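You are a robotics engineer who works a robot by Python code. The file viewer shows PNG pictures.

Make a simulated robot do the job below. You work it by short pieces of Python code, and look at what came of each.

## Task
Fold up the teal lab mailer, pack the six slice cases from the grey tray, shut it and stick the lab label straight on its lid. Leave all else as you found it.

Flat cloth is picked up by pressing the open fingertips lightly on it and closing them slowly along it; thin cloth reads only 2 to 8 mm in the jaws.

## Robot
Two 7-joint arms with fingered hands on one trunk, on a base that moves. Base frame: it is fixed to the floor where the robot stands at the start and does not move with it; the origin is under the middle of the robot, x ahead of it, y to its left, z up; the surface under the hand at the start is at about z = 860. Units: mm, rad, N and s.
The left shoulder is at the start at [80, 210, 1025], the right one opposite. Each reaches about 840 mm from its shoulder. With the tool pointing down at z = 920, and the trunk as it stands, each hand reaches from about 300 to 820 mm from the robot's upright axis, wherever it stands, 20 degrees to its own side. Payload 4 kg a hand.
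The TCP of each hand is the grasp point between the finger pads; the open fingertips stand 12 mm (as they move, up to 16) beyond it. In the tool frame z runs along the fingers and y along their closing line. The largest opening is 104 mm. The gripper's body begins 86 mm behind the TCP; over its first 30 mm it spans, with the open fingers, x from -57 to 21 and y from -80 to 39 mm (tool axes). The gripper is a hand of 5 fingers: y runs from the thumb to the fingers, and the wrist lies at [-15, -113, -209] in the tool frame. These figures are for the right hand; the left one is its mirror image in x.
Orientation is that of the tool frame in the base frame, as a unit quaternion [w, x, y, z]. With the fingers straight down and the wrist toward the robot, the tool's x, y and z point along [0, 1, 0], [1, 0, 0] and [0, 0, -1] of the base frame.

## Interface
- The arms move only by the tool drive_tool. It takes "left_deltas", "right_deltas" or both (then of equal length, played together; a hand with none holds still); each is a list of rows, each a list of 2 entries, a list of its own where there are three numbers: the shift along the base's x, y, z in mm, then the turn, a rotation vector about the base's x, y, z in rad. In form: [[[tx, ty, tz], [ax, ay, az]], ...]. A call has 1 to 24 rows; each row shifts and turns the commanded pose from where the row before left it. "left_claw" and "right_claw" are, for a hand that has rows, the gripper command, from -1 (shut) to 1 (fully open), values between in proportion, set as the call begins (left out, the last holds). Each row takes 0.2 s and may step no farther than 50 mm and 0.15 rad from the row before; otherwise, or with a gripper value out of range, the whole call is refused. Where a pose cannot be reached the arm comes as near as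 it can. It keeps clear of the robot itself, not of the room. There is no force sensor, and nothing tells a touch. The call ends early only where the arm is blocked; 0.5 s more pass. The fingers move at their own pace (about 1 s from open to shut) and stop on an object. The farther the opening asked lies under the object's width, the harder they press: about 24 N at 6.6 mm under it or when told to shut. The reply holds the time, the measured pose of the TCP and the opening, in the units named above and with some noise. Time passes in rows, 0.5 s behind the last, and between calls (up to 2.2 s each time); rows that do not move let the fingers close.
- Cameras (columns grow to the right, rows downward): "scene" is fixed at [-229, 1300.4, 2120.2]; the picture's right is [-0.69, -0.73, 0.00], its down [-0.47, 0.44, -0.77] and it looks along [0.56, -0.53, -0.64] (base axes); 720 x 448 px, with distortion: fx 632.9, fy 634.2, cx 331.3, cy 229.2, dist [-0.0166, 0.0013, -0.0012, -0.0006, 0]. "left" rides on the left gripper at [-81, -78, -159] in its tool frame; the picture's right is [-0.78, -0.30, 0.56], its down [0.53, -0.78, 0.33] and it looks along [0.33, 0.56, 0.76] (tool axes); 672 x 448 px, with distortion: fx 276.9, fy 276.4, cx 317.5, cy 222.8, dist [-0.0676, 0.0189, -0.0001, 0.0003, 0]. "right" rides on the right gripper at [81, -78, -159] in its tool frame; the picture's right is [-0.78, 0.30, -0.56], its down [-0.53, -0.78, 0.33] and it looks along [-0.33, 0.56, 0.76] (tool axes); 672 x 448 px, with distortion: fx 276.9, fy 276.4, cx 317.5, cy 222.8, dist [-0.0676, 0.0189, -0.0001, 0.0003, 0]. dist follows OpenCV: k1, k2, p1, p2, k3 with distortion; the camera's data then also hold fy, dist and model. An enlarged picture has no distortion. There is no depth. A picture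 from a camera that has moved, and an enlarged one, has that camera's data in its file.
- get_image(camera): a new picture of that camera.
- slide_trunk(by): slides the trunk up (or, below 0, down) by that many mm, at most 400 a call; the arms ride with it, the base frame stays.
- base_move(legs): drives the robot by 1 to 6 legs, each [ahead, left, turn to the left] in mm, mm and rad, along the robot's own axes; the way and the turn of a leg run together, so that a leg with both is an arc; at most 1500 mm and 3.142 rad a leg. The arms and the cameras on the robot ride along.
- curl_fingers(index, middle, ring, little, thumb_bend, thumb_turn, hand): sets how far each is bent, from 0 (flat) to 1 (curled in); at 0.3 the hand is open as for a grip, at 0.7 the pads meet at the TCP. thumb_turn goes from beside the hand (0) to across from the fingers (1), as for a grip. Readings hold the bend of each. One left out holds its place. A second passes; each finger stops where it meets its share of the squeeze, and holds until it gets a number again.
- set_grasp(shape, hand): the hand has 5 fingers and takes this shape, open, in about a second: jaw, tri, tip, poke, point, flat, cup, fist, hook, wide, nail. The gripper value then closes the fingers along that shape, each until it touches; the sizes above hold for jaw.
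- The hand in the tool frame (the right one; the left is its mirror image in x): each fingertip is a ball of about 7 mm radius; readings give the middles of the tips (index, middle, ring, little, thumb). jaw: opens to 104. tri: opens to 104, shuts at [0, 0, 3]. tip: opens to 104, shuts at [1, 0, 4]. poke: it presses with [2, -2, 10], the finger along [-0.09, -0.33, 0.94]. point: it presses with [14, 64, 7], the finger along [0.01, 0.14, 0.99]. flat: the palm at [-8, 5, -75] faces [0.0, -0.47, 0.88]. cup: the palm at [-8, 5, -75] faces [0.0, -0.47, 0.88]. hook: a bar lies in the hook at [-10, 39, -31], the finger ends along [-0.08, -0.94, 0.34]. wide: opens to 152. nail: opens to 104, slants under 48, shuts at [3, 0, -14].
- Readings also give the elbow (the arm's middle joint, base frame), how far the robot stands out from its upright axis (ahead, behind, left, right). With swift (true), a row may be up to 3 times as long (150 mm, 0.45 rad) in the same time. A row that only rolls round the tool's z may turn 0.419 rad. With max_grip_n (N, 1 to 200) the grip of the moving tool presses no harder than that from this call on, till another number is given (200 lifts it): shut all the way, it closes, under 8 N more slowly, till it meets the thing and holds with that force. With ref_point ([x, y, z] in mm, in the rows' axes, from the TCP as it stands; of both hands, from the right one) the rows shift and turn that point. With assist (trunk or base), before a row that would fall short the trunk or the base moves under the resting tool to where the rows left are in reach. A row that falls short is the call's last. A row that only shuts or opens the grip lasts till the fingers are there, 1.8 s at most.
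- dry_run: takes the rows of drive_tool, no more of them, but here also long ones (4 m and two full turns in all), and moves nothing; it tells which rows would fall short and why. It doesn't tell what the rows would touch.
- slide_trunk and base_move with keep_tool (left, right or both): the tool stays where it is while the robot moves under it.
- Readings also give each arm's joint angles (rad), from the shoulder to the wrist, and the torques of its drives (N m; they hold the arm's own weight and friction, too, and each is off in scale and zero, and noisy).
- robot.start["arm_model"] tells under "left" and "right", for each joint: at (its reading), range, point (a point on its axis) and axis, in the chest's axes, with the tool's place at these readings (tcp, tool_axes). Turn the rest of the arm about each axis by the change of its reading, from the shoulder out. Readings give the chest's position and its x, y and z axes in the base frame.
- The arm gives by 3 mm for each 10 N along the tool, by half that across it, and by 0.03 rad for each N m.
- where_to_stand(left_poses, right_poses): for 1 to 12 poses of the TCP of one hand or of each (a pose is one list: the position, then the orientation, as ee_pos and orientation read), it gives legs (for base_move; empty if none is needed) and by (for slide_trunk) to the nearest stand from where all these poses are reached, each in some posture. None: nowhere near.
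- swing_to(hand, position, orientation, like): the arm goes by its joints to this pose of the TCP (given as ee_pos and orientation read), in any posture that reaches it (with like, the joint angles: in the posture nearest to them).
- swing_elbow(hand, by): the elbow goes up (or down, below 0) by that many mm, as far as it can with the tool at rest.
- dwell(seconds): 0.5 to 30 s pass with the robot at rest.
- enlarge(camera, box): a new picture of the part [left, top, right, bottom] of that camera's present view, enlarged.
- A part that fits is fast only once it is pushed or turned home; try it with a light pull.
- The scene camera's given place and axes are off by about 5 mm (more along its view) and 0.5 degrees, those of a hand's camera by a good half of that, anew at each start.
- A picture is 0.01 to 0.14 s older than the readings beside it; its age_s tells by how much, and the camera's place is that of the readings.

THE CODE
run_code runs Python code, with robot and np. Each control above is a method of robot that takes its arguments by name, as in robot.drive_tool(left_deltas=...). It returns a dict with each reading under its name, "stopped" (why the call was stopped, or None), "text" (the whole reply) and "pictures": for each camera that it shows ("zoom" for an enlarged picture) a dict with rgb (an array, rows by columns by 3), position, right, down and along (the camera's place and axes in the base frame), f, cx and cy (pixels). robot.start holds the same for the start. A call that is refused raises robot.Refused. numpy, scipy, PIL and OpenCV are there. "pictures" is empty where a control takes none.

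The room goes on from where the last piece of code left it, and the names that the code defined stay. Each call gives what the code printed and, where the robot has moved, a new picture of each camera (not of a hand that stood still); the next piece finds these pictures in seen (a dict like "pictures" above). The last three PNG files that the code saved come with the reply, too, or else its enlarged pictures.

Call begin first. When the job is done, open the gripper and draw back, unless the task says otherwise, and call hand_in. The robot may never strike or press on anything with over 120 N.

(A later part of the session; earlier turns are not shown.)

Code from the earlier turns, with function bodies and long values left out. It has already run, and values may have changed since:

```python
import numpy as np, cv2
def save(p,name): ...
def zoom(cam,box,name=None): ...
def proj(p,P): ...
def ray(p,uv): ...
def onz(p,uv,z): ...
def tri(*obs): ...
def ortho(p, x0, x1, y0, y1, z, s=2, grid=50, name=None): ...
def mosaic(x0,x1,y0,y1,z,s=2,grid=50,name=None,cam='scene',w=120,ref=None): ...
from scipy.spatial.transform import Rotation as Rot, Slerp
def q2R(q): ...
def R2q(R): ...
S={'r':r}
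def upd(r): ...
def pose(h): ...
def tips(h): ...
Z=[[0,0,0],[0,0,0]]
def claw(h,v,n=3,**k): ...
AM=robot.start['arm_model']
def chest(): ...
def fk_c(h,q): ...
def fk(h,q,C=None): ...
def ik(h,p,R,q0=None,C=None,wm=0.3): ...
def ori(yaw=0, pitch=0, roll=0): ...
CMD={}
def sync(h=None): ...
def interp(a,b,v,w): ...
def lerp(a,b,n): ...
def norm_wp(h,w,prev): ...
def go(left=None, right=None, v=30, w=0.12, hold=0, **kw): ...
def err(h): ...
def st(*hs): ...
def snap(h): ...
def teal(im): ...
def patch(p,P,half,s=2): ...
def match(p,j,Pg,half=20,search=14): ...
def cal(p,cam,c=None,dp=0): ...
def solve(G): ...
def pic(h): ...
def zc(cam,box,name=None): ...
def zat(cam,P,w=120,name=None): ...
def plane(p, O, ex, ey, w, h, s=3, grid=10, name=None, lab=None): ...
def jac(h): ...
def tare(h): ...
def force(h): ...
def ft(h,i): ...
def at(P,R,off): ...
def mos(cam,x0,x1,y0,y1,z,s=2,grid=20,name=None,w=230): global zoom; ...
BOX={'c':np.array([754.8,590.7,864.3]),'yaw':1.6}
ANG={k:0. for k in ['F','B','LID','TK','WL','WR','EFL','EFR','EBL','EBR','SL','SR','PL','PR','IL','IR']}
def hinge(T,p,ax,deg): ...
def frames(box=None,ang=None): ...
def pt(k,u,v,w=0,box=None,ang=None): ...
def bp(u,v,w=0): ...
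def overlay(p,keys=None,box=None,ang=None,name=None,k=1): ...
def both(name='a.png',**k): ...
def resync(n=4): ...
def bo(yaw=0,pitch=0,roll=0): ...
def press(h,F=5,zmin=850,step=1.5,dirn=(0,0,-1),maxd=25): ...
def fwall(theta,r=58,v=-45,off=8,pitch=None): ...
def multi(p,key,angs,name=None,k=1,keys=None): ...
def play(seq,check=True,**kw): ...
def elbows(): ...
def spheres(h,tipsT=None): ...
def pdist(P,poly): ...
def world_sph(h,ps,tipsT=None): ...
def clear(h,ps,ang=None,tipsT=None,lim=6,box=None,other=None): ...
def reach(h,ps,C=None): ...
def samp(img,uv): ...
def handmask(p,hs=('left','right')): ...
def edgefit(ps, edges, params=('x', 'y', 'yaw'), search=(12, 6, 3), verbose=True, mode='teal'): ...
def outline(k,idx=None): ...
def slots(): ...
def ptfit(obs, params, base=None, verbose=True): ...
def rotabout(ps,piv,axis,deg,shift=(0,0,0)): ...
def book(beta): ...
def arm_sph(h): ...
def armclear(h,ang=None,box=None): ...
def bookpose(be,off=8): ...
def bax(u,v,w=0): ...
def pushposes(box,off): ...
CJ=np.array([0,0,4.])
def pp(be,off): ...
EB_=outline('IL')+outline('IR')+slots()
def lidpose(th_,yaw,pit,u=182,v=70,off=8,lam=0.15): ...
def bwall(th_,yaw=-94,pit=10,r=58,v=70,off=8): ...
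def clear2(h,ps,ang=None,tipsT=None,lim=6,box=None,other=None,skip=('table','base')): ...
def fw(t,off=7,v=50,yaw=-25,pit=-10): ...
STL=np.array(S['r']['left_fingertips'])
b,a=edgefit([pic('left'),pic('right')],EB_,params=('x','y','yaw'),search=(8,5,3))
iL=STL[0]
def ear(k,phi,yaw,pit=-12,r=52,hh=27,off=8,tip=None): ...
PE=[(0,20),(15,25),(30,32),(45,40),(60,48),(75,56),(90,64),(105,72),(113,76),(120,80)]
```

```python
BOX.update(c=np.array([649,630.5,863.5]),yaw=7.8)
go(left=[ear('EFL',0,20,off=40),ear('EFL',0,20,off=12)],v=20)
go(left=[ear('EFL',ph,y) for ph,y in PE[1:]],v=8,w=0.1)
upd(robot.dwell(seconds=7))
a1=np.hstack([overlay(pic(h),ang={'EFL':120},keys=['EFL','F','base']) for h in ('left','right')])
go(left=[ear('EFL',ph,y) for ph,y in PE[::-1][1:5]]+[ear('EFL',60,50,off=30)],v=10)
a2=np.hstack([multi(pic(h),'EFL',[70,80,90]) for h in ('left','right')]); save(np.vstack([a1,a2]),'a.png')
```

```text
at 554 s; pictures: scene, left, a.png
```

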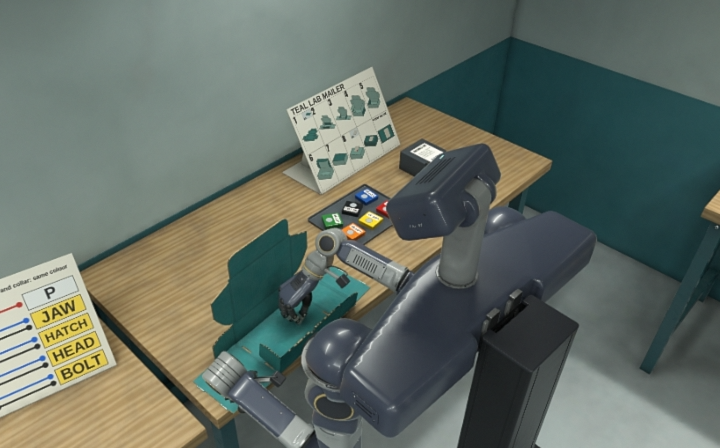

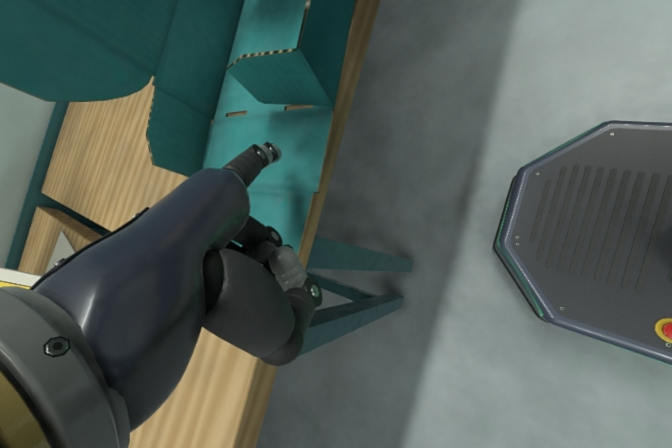

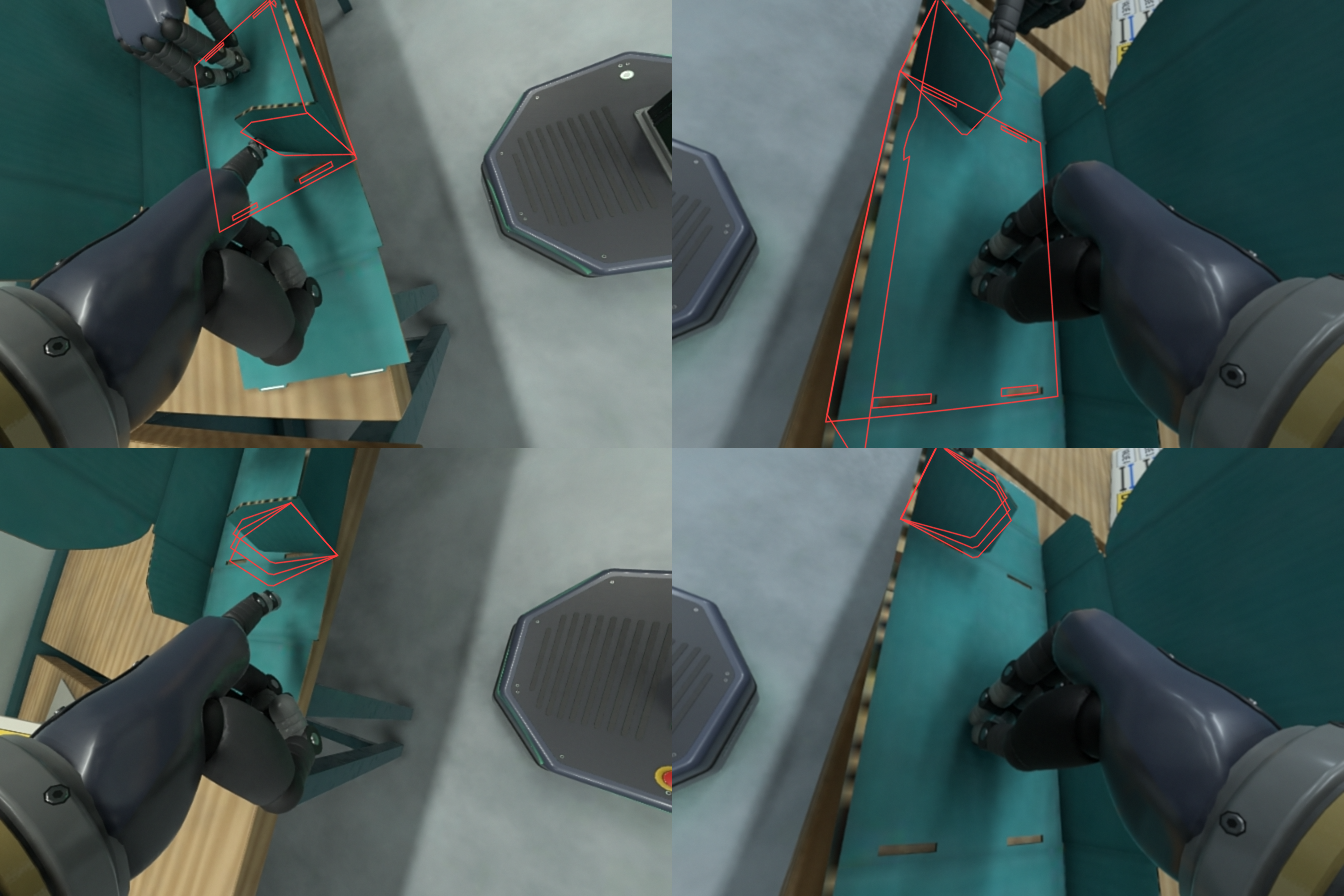

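```python
ANG['EFL']=90
pl=pic('left'); pr=pic('right')
b,a=ptfit([(pl,('EFL',-146,115.5),(298,49)),(pl,('EFL',-131,187.5),(227,69)),(pl,('EFL',-143,164),(243,57)),(pl,('EFL',-80,184),(265,103)),(pl,('base',-77,115.5),(333,107)),(pl,('base',40.7,111.9),(236,113)),(pr,('base',-40.7,-111.9),(236,402)),(pr,('base',40.7,-111.9),(352,391)),(pr,('base',40.7,111.9),(348,133)),(pr,('EFL',-131,187.5),(345,58))],['x','y','yaw','F','EFL'])
BOX.update(c=b['c'],yaw=b['yaw']); ANG.update(a)
PB=[(0,112,0),(15,110,0),(30,105,0),(45,98,-4),(60,90,-8),(75,80,-12),(90,70,-12),(105,60,-12),(116,55,-12)]
for ph,y,pit in PB:
    e=ear('EBL',ph,y,pit); print(ph,reach('left',e),clear('left',e,ang={'EBL':ph},lim=12,tipsT=STL,other=world_sph('right',pose('right'))))
```

```text
ptfit res [4.4 0.1 0.9 0.9 1.3 1.7 1.2 1.7 4.8 2.2] [653.7 629.5 863.5] yaw 7.3 [0 0] {'F': np.float64(81.0), 'EFL': np.float64(92.7)}
0 19/0.00 EBL/idxT:0 EBL/idx3:3 EBL/idx2:6
15 7/0.00 EBL/idxT:0 EBL/idx3:5 EBL/idx2:8
30 0/0.33 EBL/idxT:0 EBL/idx3:5 EBL/idx2:10
45 0/0.61 EBL/idxT:0 EBL/idx3:6 EBL/idx2:11
60 0/0.60 EBL/idxT:0 EBL/idx3:6 EBL/idx2:11
75 0/0.68 EBL/idxT:0 EBL/idx3:5 EBL/idx2:10
90 0/0.67 EBL/idxT:0 EBL/idx3:6 EBL/idx2:10
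105 0/0.61 EBL/idxT:0 EBL/idx3:6 EBL/idx2:11
116 0/0.67 EBL/idxT:0 EBL/idx3:6 EBL/idx2:11
at 554 s; pictures: none, as the robot has not moved
```

```python
PB=[(0,98,-4),(15,98,-4),(30,97,-4),(45,94,-6),(60,88,-8),(75,80,-12),(90,70,-12),(105,62,-12),(116,58,-12)]
for ph,y,pit in PB[:3]:
    e=ear('EBL',ph,y,pit); print(ph,reach('left',e),clear('left',e,ang={'EBL':ph},lim=12,tipsT=STL))
e0=ear('EBL',0,92,-4,off=20); e1=ear('EBL',0,85,-4,off=20,r=105); e2=at(bp(20,235,45),bo(-65,-8),iL)
print(reach('left',e0),reach('left',e1),clear('left',e1,lim=15,tipsT=STL),clear('left',e0,lim=15,tipsT=STL))
go(left=[e2,e1,e0],v=20)
go(left=[ear('EBL',*x) for x in PB],v=8,w=0.1)
upd(robot.dwell(seconds=6))
a1=np.hstack([overlay(pic(h),ang={'EBL':116},keys=['EBL','B','base']) for h in ('left','right')])
go(left=[ear('EBL',*x) for x in PB[::-1][1:4]]+[ear('EBL',60,80,-10,off=35)],v=10)
a2=np.hstack([multi(pic(h),'EBL',[70,80,90]) for h in ('left','right')]); save(np.vstack([a1,a2]),'a.png')
```

```text
0 0/0.39 EBL/idxT:0 EBL/idx3:2 EBL/idx2:3 EBL/idx1:9
15 0/0.52 EBL/idxT:0 EBL/idx3:3 EBL/idx2:6
30 0/0.60 EBL/idxT:0 EBL/idx3:5 EBL/idx2:8
0/0.47 0/0.57  EBL/idxT:12 EBL/idx3:13 EBL/idx2:13
at 573 s; pictures: scene, left, a.png
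```

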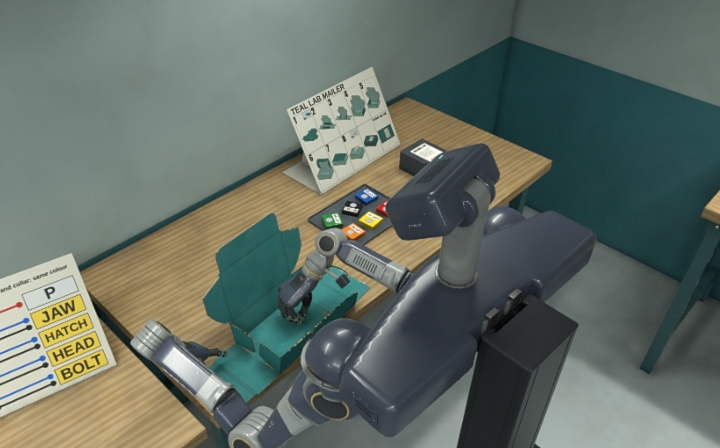

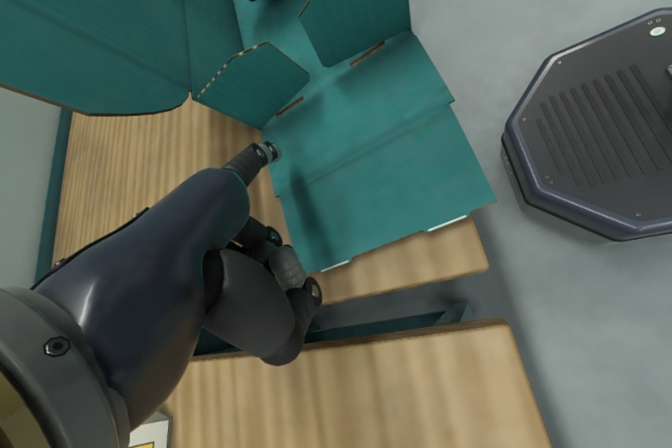

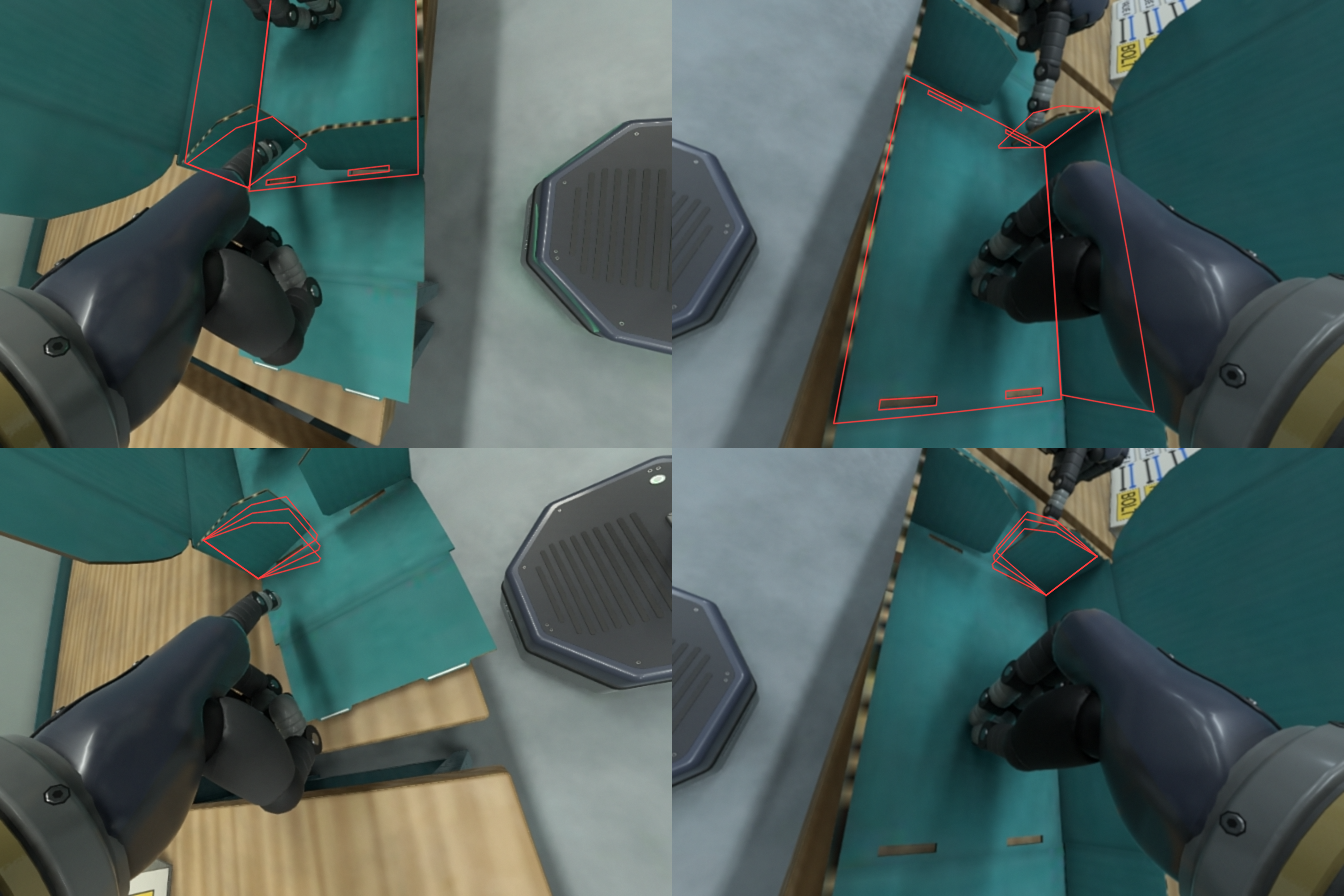

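```python
ANG.update(EBL=92,B=80)
go(right=[CMD['right'][0]+[0,0,20]],v=10)
go(right=[(bp(-15,-70,140),bo(50,0)),(bp(-60,-230,170),bo(35,0))],left=[(bp(-20,250,170),bo(-45,0))],v=25)
upd(robot.set_grasp(shape='jaw',hand='left')); upd(robot.dwell(seconds=2))
def mkstick(h):
    upd(robot.drive_tool(**{h+'_deltas':[Z]},max_grip_n=200))
    upd(robot.set_grasp(shape='poke',hand=h)); upd(robot.dwell(seconds=2))
    for i in range(8):
        upd(robot.curl_fingers(hand=h,index=0,middle=1,ring=1,little=1)); bd=S['r'][h+'_bend']
        if bd[0]<0.03 and min(bd[1:4])>0.97 and ft(h,1)[2]<-50: break
    T=np.array(S['r'][h+'_fingertips']); print(h,'stick',T.tolist()); return T
def mkholder(h):
    upd(robot.drive_tool(**{h+'_deltas':[Z]},max_grip_n=200))
    upd(robot.set_grasp(shape='jaw',hand=h)); upd(robot.dwell(seconds=2)); claw(h,-1,8,max_grip_n=10)
    for i in range(2): upd(robot.curl_fingers(hand=h,little=0.8))
    T=np.array(S['r'][h+'_fingertips']); print(h,'holder',T.tolist()); return T
HL=mkholder('left'); STR=mkstick('right'); iR=STR[0]
upd(robot.base_move(legs=[[40,-40,0]])); resync(2); print(S['r']['robot x, y, heading'])
b,a=edgefit([pic('left'),pic('right')],EB_+outline('WL')+outline('WR')+outline('EBR',[2,3,4])+outline('EFR',[2,3,4]),params=('x','y','z','yaw','B','LID','F'),search=(12,6,3)); BOX.update(b); ANG.update(a); BOX['c'][2]=863.5
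both()
```

```text
left holder [[-5.7, 3.2, 4.8], [11.2, 1.4, 3.7], [26.8, 3.4, -0.1], [40.8, 8.2, -10.4], [0.3, -4.1, 1.7]]
right stick [[12.5, 95.8, -23.8], [-9.3, -7.6, -56.3], [-25.4, -8.9, -61.9], [-37.2, -10.7, -66.4], [6.0, -3.2, -41.3]]
[181.4, 599.7, -0.007]
fit [196, 197] med 0.53 [650.5 632.2 865.6] 7.36 {'B': np.float64(81.0), 'LID': np.float64(0.3), 'F': np.float64(81.9)}
at 607 s; pictures: scene, right, left, a.png
```

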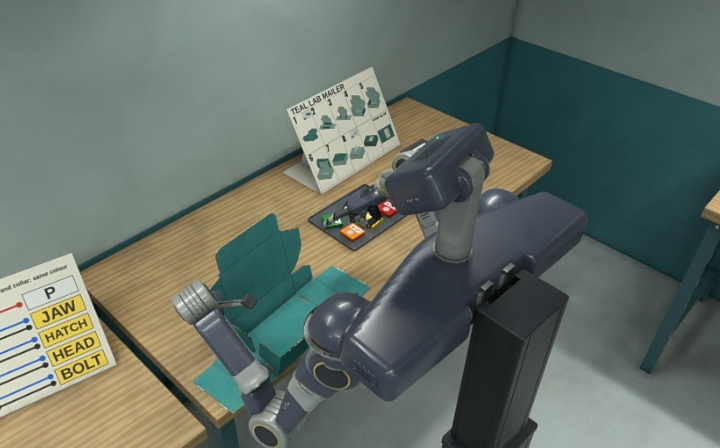

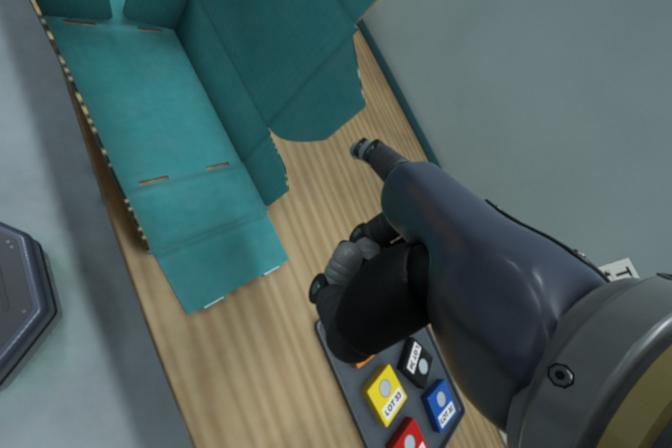

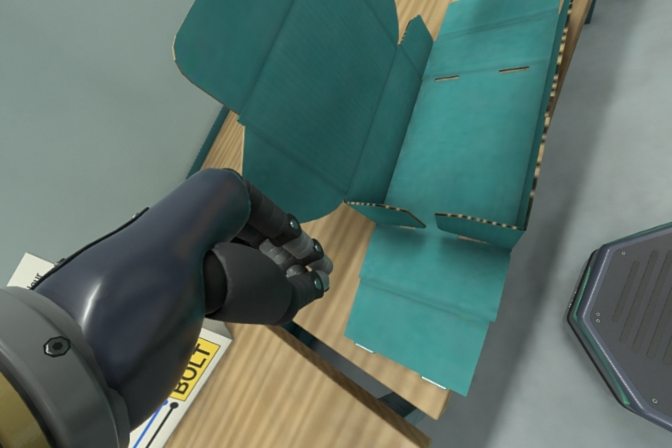

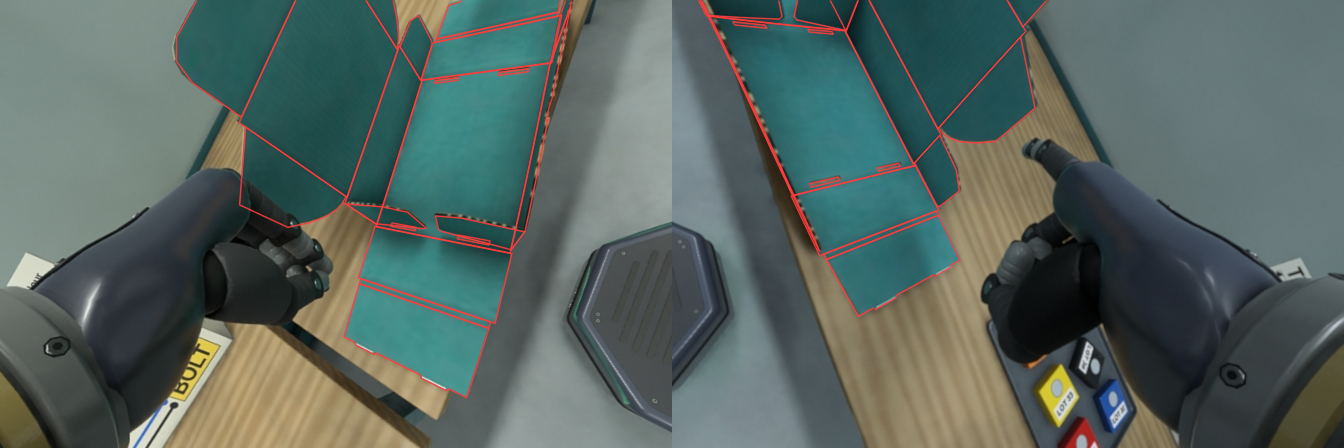

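```python
hl=at(bp(0,15,7.5),bo(-70,0),CJ); print(reach('left',hl),clear2('left',hl,lim=25))
PE=[(0,25),(15,28),(30,34),(45,41),(60,48),(75,56),(90,64),(105,72),(116,78)]
PB=[(0,92,-6),(15,92,-6),(30,91,-6),(45,88,-6),(60,83,-8),(75,76,-12),(90,68,-12),(105,60,-12),(115,56,-12)]
for ph,y in PE[::2]:
    e=ear('EFR',ph,y,tip=iR); print(ph,reach('right',e),clear('right',e,ang={'EFR':ph},lim=8,other=world_sph('left',hl)))
for x in PB[::2]:
    e=ear('EBR',*x,tip=iR); print(x[0],reach('right',e),clear('right',e,ang={'EBR':x[0],'EFR':90},lim=8,other=world_sph('left',hl)), 'low',(lambda W,r,t:(W[(W[:,2]-r).argmin()],(W[:,2]-r).min()))(*world_sph('right',e)))
go(left=[(hl[0]+[0,30,130],hl[1]),(hl[0]+[0,0,70],hl[1]),hl[0]+[0,0,6]],v=25); press('left',9,step=2)
e=ear('EFR',0,25,off=30,tip=iR)
go(right=[(e[0]+[-10,0,90],e[1]),e,ear('EFR',0,25,off=12,tip=iR)],v=25)
go(right=[ear('EFR',ph,y,tip=iR) for ph,y in PE[1:]],v=8,w=0.1)
upd(robot.dwell(seconds=6))
go(right=[ear('EFR',ph,y,tip=iR) for ph,y in PE[::-1][1:4]]+[ear('EFR',60,55,off=35,tip=iR)],v=10)
save(np.hstack([multi(pic(h),'EFR',[80,90]) for h in ('left','right')]),'a.png')
```

```text
0/0.76 {}
0 0/0.42 EFR/idxT:0 EFR/idx3:4 EFR/idx2:7
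30 0/0.28 EFR/idxT:0 EFR/idx3:5
60 0/0.56 EFR/idxT:0 EFR/idx3:5
90 0/0.61 EFR/idxT:0 EFR/idx3:5
116 0/0.62 EFR/idxT:0 EFR/idx3:5
0 0/0.12 EBR/idx2:-2 EBR/idx3:-1 EBR/idxT:0 EBR/idx1:3 low (array([760.3, 477.4, 888.9]), np.float64(881.9160465865517))
30 0/0.52 EBR/idxT:0 EBR/idx3:3 EBR/idx2:5 low (array([733.4, 477. , 893.2]), np.float64(886.1511473139536))
60 0/0.65 EBR/idxT:0 EBR/idx3:5 low (array([709.9, 490.2, 896.6]), np.float64(889.5867991112856))
90 0/0.66 EBR/idxT:0 EBR/idx3:5 low (array([695.9, 513.5, 898.3]), np.float64(891.3024218539776))
115 0/0.64 EBR/idxT:0 EBR/idx3:6 low (array([694.5, 536.2, 898.1]), np.float64(891.0691627661447))
left press 12 cmd [648.6 647.  869. ] F [-0.2  0.9 -9.2] tips z [868.9 870.1 873.9 885.1 872. ]
at 632 s; pictures: scene, right, left, a.png
```

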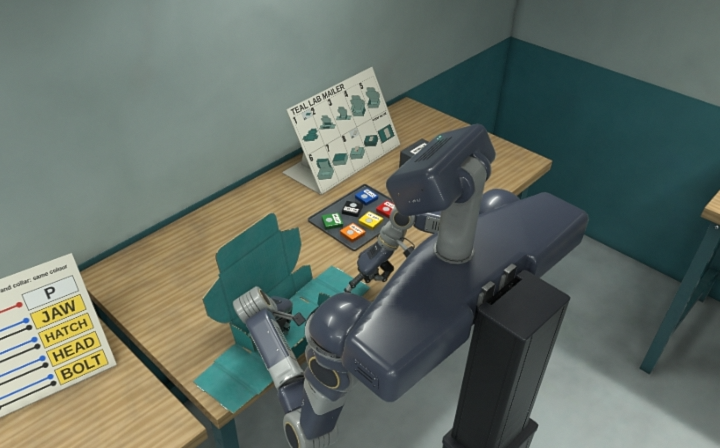

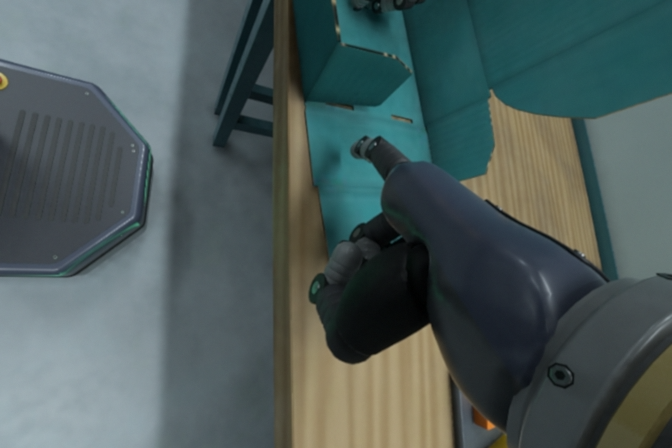

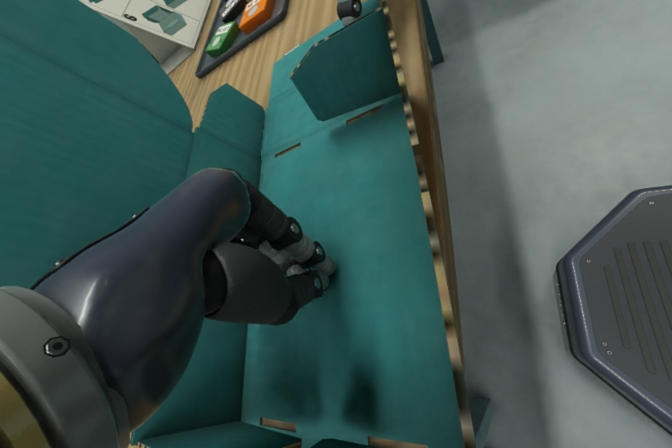

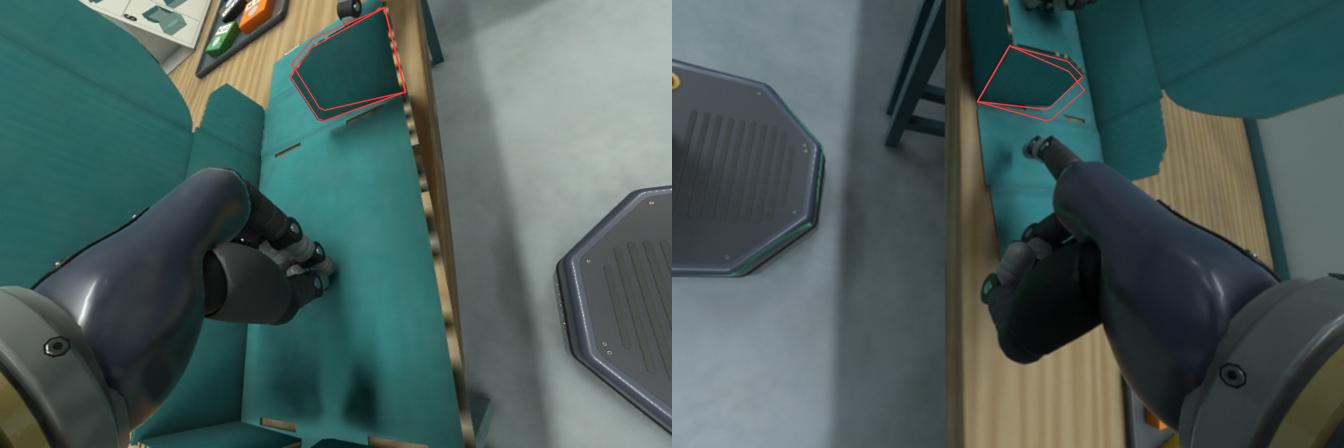

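```python
ANG['EFR']=90
e0=ear('EBR',0,80,-6,off=20,tip=iR,hh=32); e1=ear('EBR',0,72,-6,off=20,r=100,tip=iR,hh=35); e2=at(bp(20,-230,50),bo(62,-8),iR)
PB[0]=(0,86,-6);PB[1]=(15,89,-6)
for e in (e2,e1,e0): print(reach('right',e),clear('right',e,lim=12))
go(right=[e2,e1,e0],v=20)
go(right=[ear('EBR',*x,tip=iR) for x in PB],v=8,w=0.1)
upd(robot.dwell(seconds=6))
go(right=[ear('EBR',*x,tip=iR) for x in PB[::-1][1:4]]+[ear('EBR',60,75,-10,off=35,tip=iR)],v=10)
save(np.hstack([multi(pic(h),'EBR',[80,90]) for h in ('left','right')]),'a.png')
```

```text
0/0.72 
0/0.54 
0/0.45 EBR/idx2:6 EBR/idx1:9 EBR/idx3:9
at 650 s; pictures: scene, right, a.png
```

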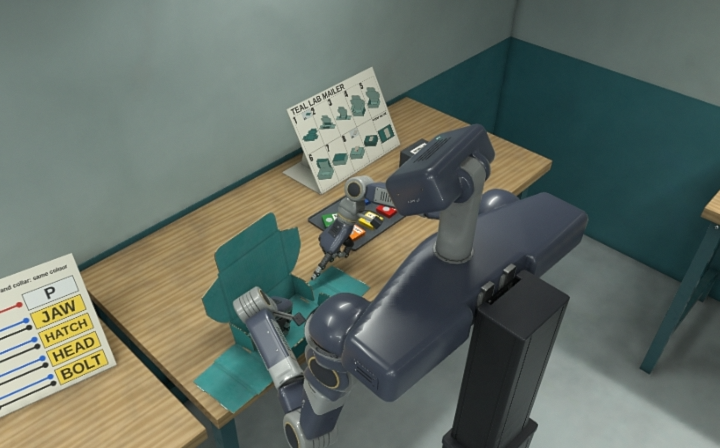

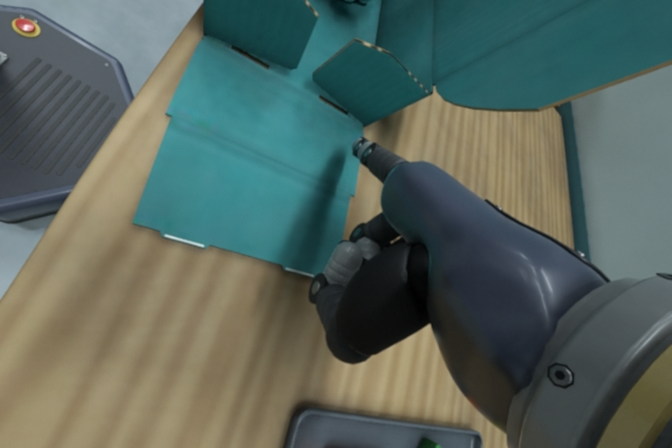

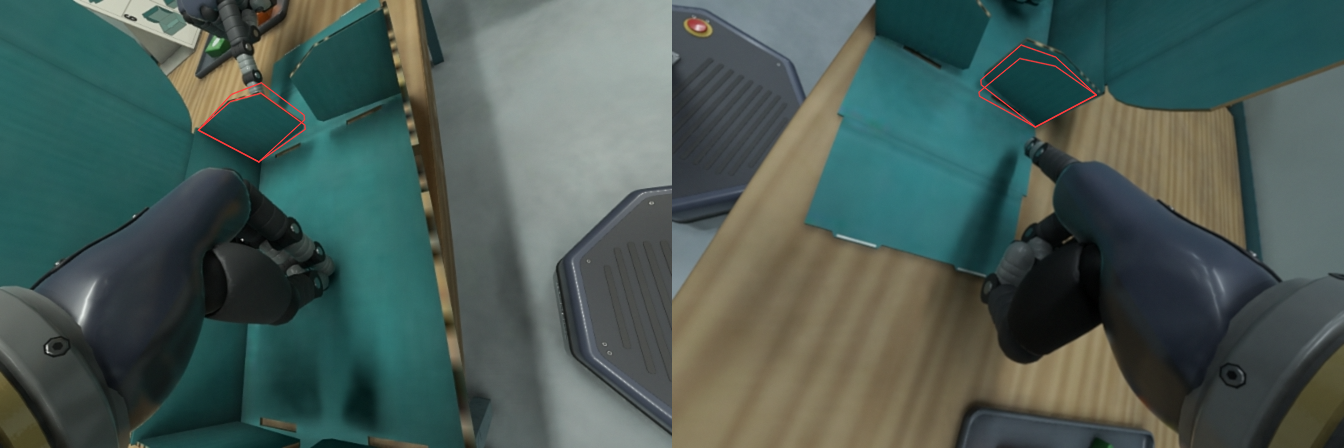

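```python
ANG.update(EBR=90,B=79)
go(left=[CMD['left'][0]+[0,0,3.5]],v=4); print(force('left'))
def bk(off,v=-92,r=35,th_=None,yaw=88): return at(pt('B',77+r,v,-off,ang={'B':th_ or ANG['B']}),bo(yaw,-4),iR)
e1=bk(22,v=-165,yaw=78); e0=bk(20,yaw=84)
for e in (e1,e0,bk(8,th_=90)): print(reach('right',e),clear('right',e,lim=10))
go(right=[e1,e0],v=20)
ec=bk(8,th_=90); go(right=[ec],v=5)
piv=np.mean(tips('left')[[0,1,4]],0)
go(right=[rotabout(ec,piv,[0,0,1],-d) for d in np.arange(2,16.1,2)],v=5)
BOX['c']=rotabout((BOX['c'],ori()),piv,[0,0,1],-16)[0]; BOX['yaw']-=16; ANG['B']=90
go(right=[bk(25),bk(30,v=-190,yaw=80),(bp(-20,-270,150),bo(45,0))],v=20)
b,a=edgefit([pic('left'),pic('right')],EB_+outline('WR'),params=('x','y','yaw','B'),search=(16,8,3)); BOX.update(b); ANG.update(a)
both()
```

```text
[ 0.5 -1.6 -4.1]
0/0.49 
0/0.49 WR/palm:-1 WR/idx1:0 B/idx2:5 B/idx1:5 EBR/idx2:5 EBR/idx1:5 WR/idx2:8
0/0.55 B/idx3:-7 B/idxT:-7 B/idx2:-7 EBR/idx2:-5 EBR/idx1:-3 WR/palm:-2 B/idx1:-2
fit [93, 127] med 0.93 [635.4 631.3 863.5] -2.93 {'B': np.float64(90.2)}
at 662 s; pictures: scene, right, a.png
```

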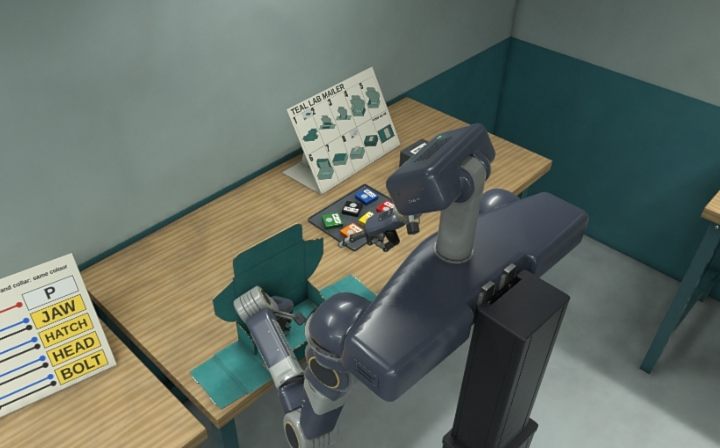

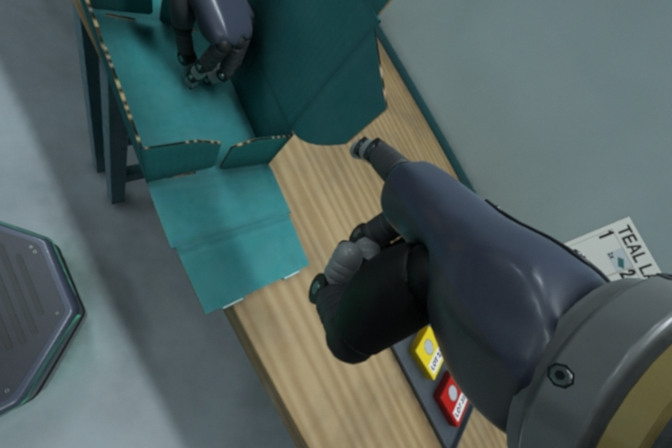

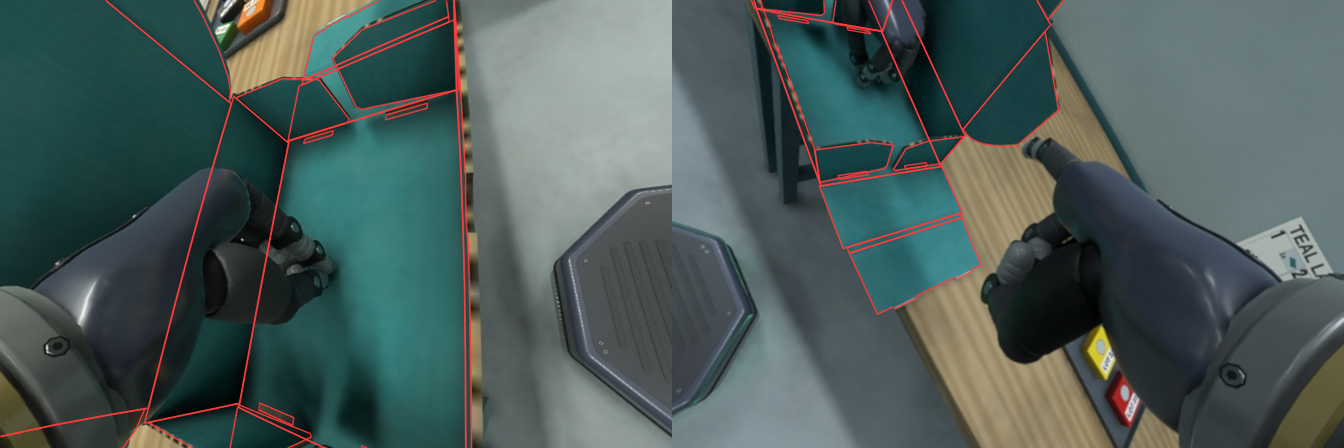

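```python
go(left=[CMD['left'][0]+[0,0,12]],v=6)
hl=at(bp(-8,25,7.5),bo(-75,0),CJ); print(clear2('left',hl,lim=30,ang={'F':92}))
go(left=[(hl[0]+[0,0,12],hl[1]),hl[0]+[0,0,4]],v=10); press('left',10,step=2)
def fwr(t,off=7): return at(pt('F',-77-52,-60,-off,ang={'F':t}),bo(35,-10),iR)
e=fwr(78,22); go(right=[(e[0]+[-5,-10,80],e[1]),e],v=25)
go(right=[fwr(t) for t in (82,88,93)],v=4); upd(robot.dwell(seconds=10)); go(right=[fwr(85),fwr(78,22)],v=6)
ANG['F']=91
def sw(t,off=8,u=None,s=-1,tip=None,r=58):
    n='L' if s>0 else 'R'; u=np.interp(t,[0,25],[-63,-52]) if u is None else u
    return at(pt('S'+n,u,s*(118.5+r),-off,ang={'S'+n:t}),bo(-s*np.interp(t,[0,45,90],[12,22,22]),np.interp(t,[0,50,90],[20,15,5])),tip if tip is not None else (iL if s>0 else iR))
for t in (0,15,30,45,60,75,92):
    print(t,reach('right',sw(t)),clear('right',sw(t),ang={'SR':t},lim=8))
save(np.hstack([multi(pic(h),'F',[90],keys=['F','EFR']) for h in ('left','right')]),'a.png')
```

```text
{'LID/palm': 27}
left press 10 cmd [628.7 656.6 869. ] F [ -1.3   0.1 -12.9] tips z [869.8 871.2 875.1 886.2 873.9]
0 62/0.00 SR/idx2:-7 SR/idx3:-7 SR/idxT:-3 PR/idx2:2 PR/idx3:2 PR/idxT:7
15 47/0.00 SR/idx2:-8 SR/idx3:-8 SR/idxT:-3 PR/idx2:-2 PR/idx3:-2 IR/idx2:3 IR/idx3:5
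30 34/0.00 SR/idx2:-6 PR/idx2:-6 SR/idx3:-6 PR/idx3:-4 IR/idx2:-4 SR/idxT:-3 IR/idx3:2
45 23/0.00 PR/idx2:-3 SR/idx2:-3 SR/idx3:-3 IR/idx2:-3 PR/idx3:-3 SR/idxT:-2 IR/idx3:2
60 15/0.00 SR/idxT:-2 SR/idx3:-1 SR/idx2:-0 PR/idx2:-0 PR/idx3:-0 IR/idx2:1 IR/idx3:3
75 5/0.00 SR/idxT:-1 SR/idx3:1 SR/idx2:3 PR/idx2:3 PR/idx3:3 IR/idx2:5 IR/idx3:5
92 0/0.05 SR/idxT:0 EFR/idxT:1 SR/idx3:3 EFR/idx3:4 PR/idx3:5 PR/idxT:5 SR/idx2:6
at 684 s; pictures: scene, right, left, a.png
```

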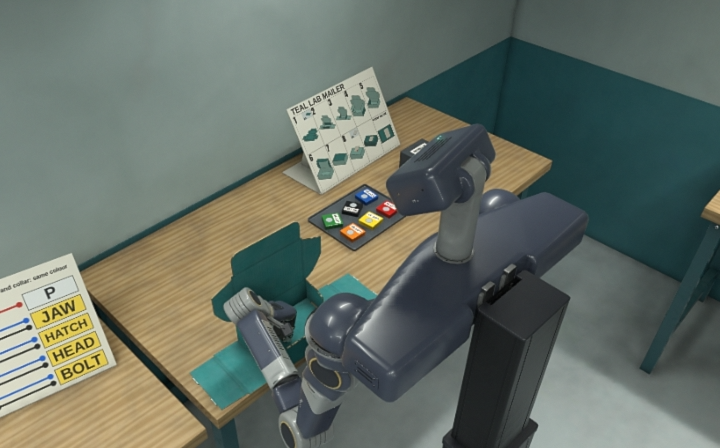

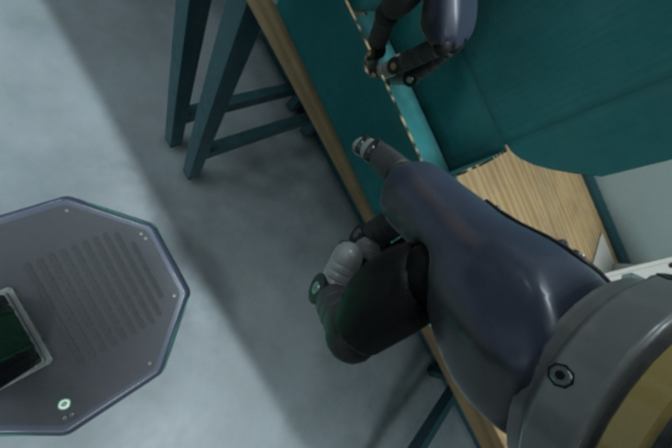

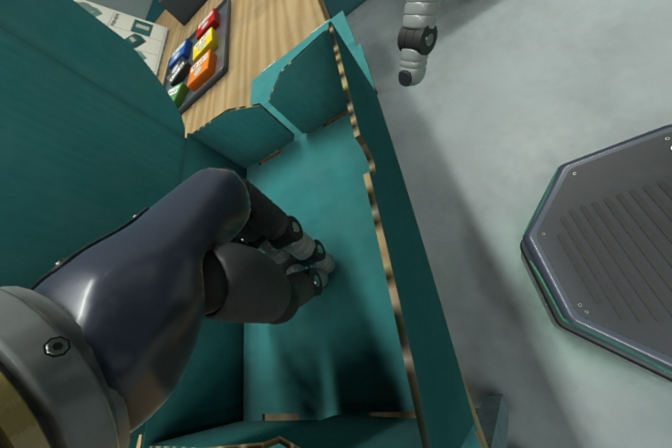

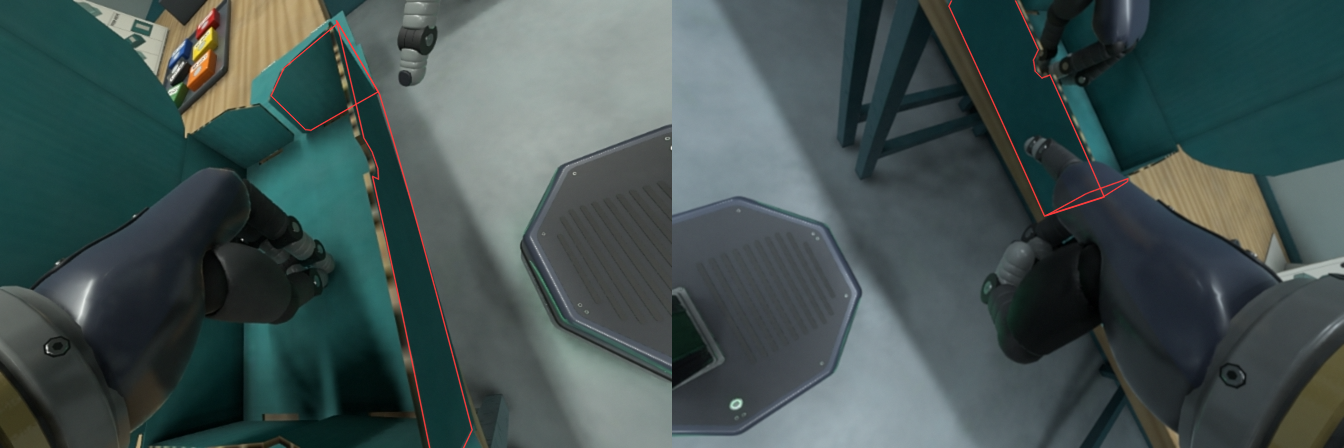

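```python
ANG.update(F=92,B=91)
go(left=[CMD['left'][0]+[0,0,25]],v=8); go(left=[CMD['left'][0]+[0,0,100]],right=[CMD['right'][0]+[-10,-90,60]],v=25)
upd(robot.base_move(legs=[[-90,0,0]])); resync(2); print(S['r']['robot x, y, heading'])
go(left=[(hl[0]+[0,0,110],hl[1]),hl[0]+[0,0,5]],v=25); press('left',10,step=2)
for t in (0,45,92): print(t,reach('right',sw(t)))
e=sw(0,off=18,u=-115)
go(right=[(e[0]+[0,0,90],e[1]),e,sw(0,off=18)],v=20); elbows(); print(tips('right')[0])
both(keys=['SR','IR','base','EFR','EBR'])
```

```text
[89.9, 601.3, -0.002]
left press 12 cmd [628.7 656.6 868. ] F [  1.7  -0.7 -12.9] tips z [870.2 871.7 875.6 886.7 873.6]
0 1/0.00
45 0/0.16
92 0/0.44
right hand would fall short: row 5, 6, 7, 8, 9, 10, 11, 12 (row 5: joint 3 at its end (1 is at the shoulder); short by 14.0 mm and 0.07 rad; another posture of the arm reaches the last pose; with assist the robot looks for a place from which the rows are in reach)
right fingertips at the last pose, as now bent (base frame): [[563.0, 458.0, 846.0], [460.0, 421.0, 841.0], [458.0, 404.0, 845.0], [458.0, 392.0, 850.0], [467.0, 437.0, 828.0]]
Traceback (most recent call last):
  File "code78", line 8, in <module>
    go(right=[(e[0]+[0,0,90],e[1]),e,sw(0,off=18)],v=20); elbows(); print(tips('right')[0])
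    ~~^^^^^^^^^^^^^^^^^^^^^^^^^^^^^^^^^^^^^^^^^^^^^^^^^^
  File "code9", line 43, in go
    return play(seq,**kw)
  File "code32", line 15, in play
    print(t); raise RuntimeError('dry run short')
              ^^^^^^^^^^^^^^^^^^^^^^^^^^^^^^^^^^^
RuntimeError: dry run short
at 696 s; pictures: scene, right
```

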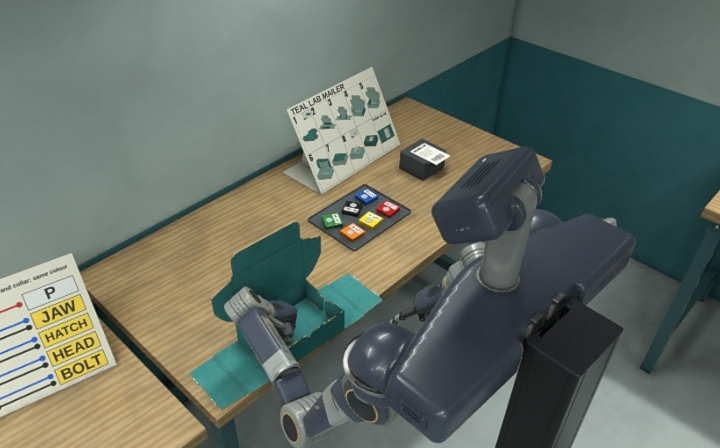

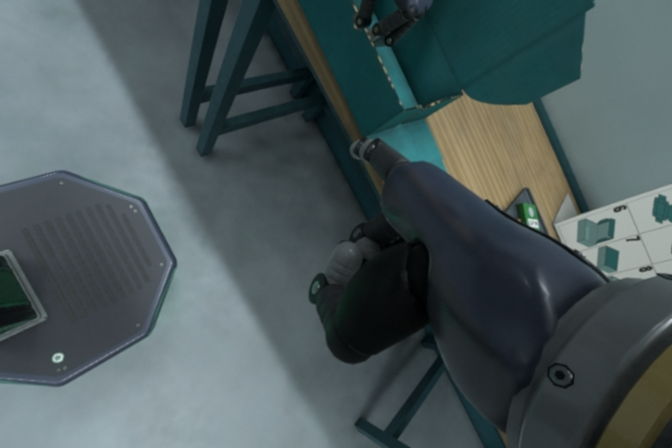

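```python
st('right'); elbows()
def postures(h,pss,n=25,C=None):
    rg=np.array(AM[h]['range']); rng=np.random.default_rng(0); out=[]
    for i in range(n):
        q=rng.uniform(rg[:,0],rg[:,1])*0.7; ms=[]; qs=[]
        for ps in pss:
            q,e,m=ik(h,ps[0],ps[1],q0=q,C=C); ms.append(m if e<2 else -1); qs.append(q)
            if e>=2: break
        if min(ms)>0 and not any(np.abs(qs[0]-o[1][0]).max()<0.3 for o in out): out.append((min(ms),qs))
    out.sort(key=lambda o:-o[0])
    for m,qs in out[:5]: print('%.2f'%m,np.round(qs[0],2).tolist(),'elbow',fk(h,qs[0],C)[2][3],'->',fk(h,qs[-1],C)[2][3])
    return out
o=postures('right',[(e[0]+[0,0,90],e[1]),e,sw(0,off=18),sw(45),sw(92)])
```

```text
right pos [344.4 425.4 962. ] err [-0.2  0.6  0.2] [ 0.  -0.1  0. ] w 85.7 q [ 1.6  1.2 -2.1  2.5  0.7 -1.1  0.5]
elbows [331.4, 835.7, 1023.3] [151.7, 104.5, 1180.6]
0.43 [-0.03, -0.69, 0.0, 2.14, 0.25, -0.47, -0.3] elbow [ -41.2  385.4 1055.1] -> [ 96.4 362.6 982.2]
at 696 s; pictures: none, as the robot has not moved
```

```python
r=upd(robot.swing_elbow(hand='right',by=-200)); st('right'); elbows()
def dry(h,wps,v=20,w=0.12):
    seq=[];cur=CMD[h]
    for wp in wps:
        tg=norm_wp(h,wp,cur); seq.append(tg); cur=tg
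    cur=CMD[h]; rows=[]
    for p,R in seq: rows.append([[float(x) for x in p-cur[0]],[float(x) for x in (R*cur[1].inv()).as_rotvec()]]); cur=(p,R)
    print(robot.dry_run(**{h+'_deltas':rows})['text'].split('\n')[0])
dry('right',[(e[0]+[0,0,90],e[1]),e,sw(0,off=18),sw(45),sw(92)])
```

```text
right pos [344.6 425.3 961.8] err [0.  0.5 0. ] [ 0.  -0.  -0.1] w 85.7 q [ 1.9  0.8 -2.1  2.5  0.6 -1.4  0.2]
elbows [331.4, 835.7, 1023.3] [85.2, 175.4, 1076.5]
right hand would fall short: row 1, 2, 3 (row 1: joint 1, 3 at its end (1 is at the shoulder); short by 48.0 mm and 0.262 rad; another posture of the arm reaches the last pose; with assist the robot looks for a place from which the rows are in reach)
at 697 s; pictures: scene
```

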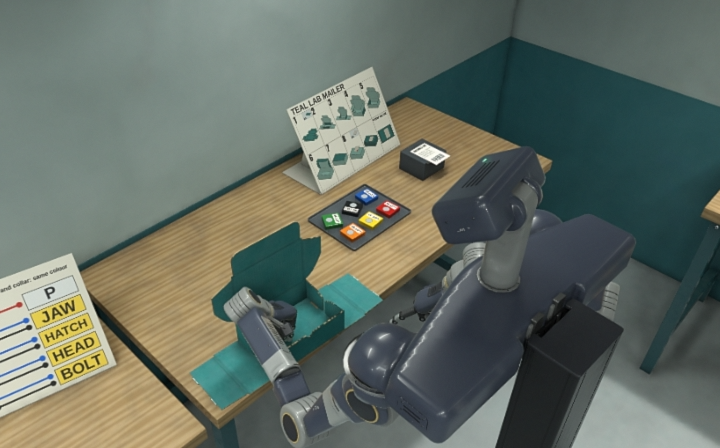

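```python
def swingcheck(h,q1):
    q0=np.array(S['r'][h+'_joint angles']); lo=[]
    for t in np.linspace(0,1,11):
        p,R,pts=fk(h,q0+(q1-q0)*t); W,r,_=world_sph(h,(p,Rot.from_matrix(R))); lo.append('(%d,%d,%d|xmax %d zmin %d)'%(*p,(W[:,0]+r).max(),(W[:,2]-r).min()))
    print(' '.join(lo))
tg=(np.array([380,250,1000.]),ori(15,10))
dry('right',[tg]); go(right=[tg],v=30); st('right')
o=postures('right',[tg,(e[0]+[0,0,90],e[1]),e,sw(0,off=18),sw(45),sw(92)])
swingcheck('right',o[0][1][0])
```

```text
right hand would fall short: row 1 (row 1: the arm would meet the robot's body; short by 92.0 mm and 0.244 rad; another posture of the arm reaches the last pose; with assist the robot looks for a place from which the rows are in reach)
right hand would fall short: row 4, 5, 6, 7 (row 4: the arm would meet the robot's body; short by 13.0 mm and 0.035 rad; another posture of the arm reaches the last pose; with assist the robot looks for a place from which the rows are in reach)
right fingertips at the last pose, as now bent (base frame): [[464.0, 286.0, 1041.0], [366.0, 238.0, 1055.0], [367.0, 221.0, 1059.0], [369.0, 209.0, 1064.0], [369.0, 254.0, 1040.0]]
Traceback (most recent call last):
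  File "code81", line 8, in <module>
    dry('right',[tg]); go(right=[tg],v=30); st('right')
                       ~~^^^^^^^^^^^^^^^^^
  File "code9", line 43, in go
    return play(seq,**kw)
  File "code32", line 15, in play
    print(t); raise RuntimeError('dry run short')
              ^^^^^^^^^^^^^^^^^^^^^^^^^^^^^^^^^^^
RuntimeError: dry run short
at 697 s; pictures: scene
```

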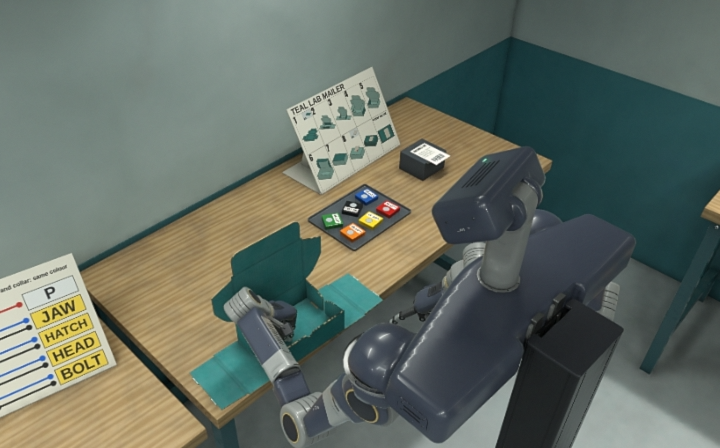

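```python
w=[([430,400,1000],ori(20,0)),([560,330,1030],ori(20,0))]
dry('right',w); go(right=w,v=30); st('right'); elbows()
o=postures('right',[CMD['right'],(e[0]+[0,0,90],e[1]),e,sw(0,off=18),sw(45),sw(92)])
swingcheck('right',o[0][1][0])
```

```text
every row is in reach
right pos [ 559.8  331.8 1030.8] err [-0.2  1.8  0.8] [-0.1  0.3  0. ] w 85.7 q [ 1.3  1.  -1.3  1.9  1.  -1.3  0.1]
elbows [328.9, 833.8, 1022.5] [226.8, 144.6, 1107.0]
0.26 [0.8, 0.57, -0.54, 1.9, 0.64, -1.75, -0.27] elbow [ 261.1  276.5 1012.3] -> [ 96.3 361.6 982.9]
(558,331,1030|xmax 651 zmin 1048) (566,334,1039|xmax 657 zmin 1060) (572,337,1047|xmax 662 zmin 1069) (576,338,1053|xmax 666 zmin 1076) (579,339,1056|xmax 668 zmin 1080) (580,338,1057|xmax 669 zmin 1082) (580,337,1056|xmax 669 zmin 1081) (577,336,1053|xmax 667 zmin 1077) (573,334,1047|xmax 664 zmin 1070) (567,332,1039|xmax 659 zmin 1060) (559,329,1029|xmax 652 zmin 1047)
at 699 s; pictures: scene, right
```

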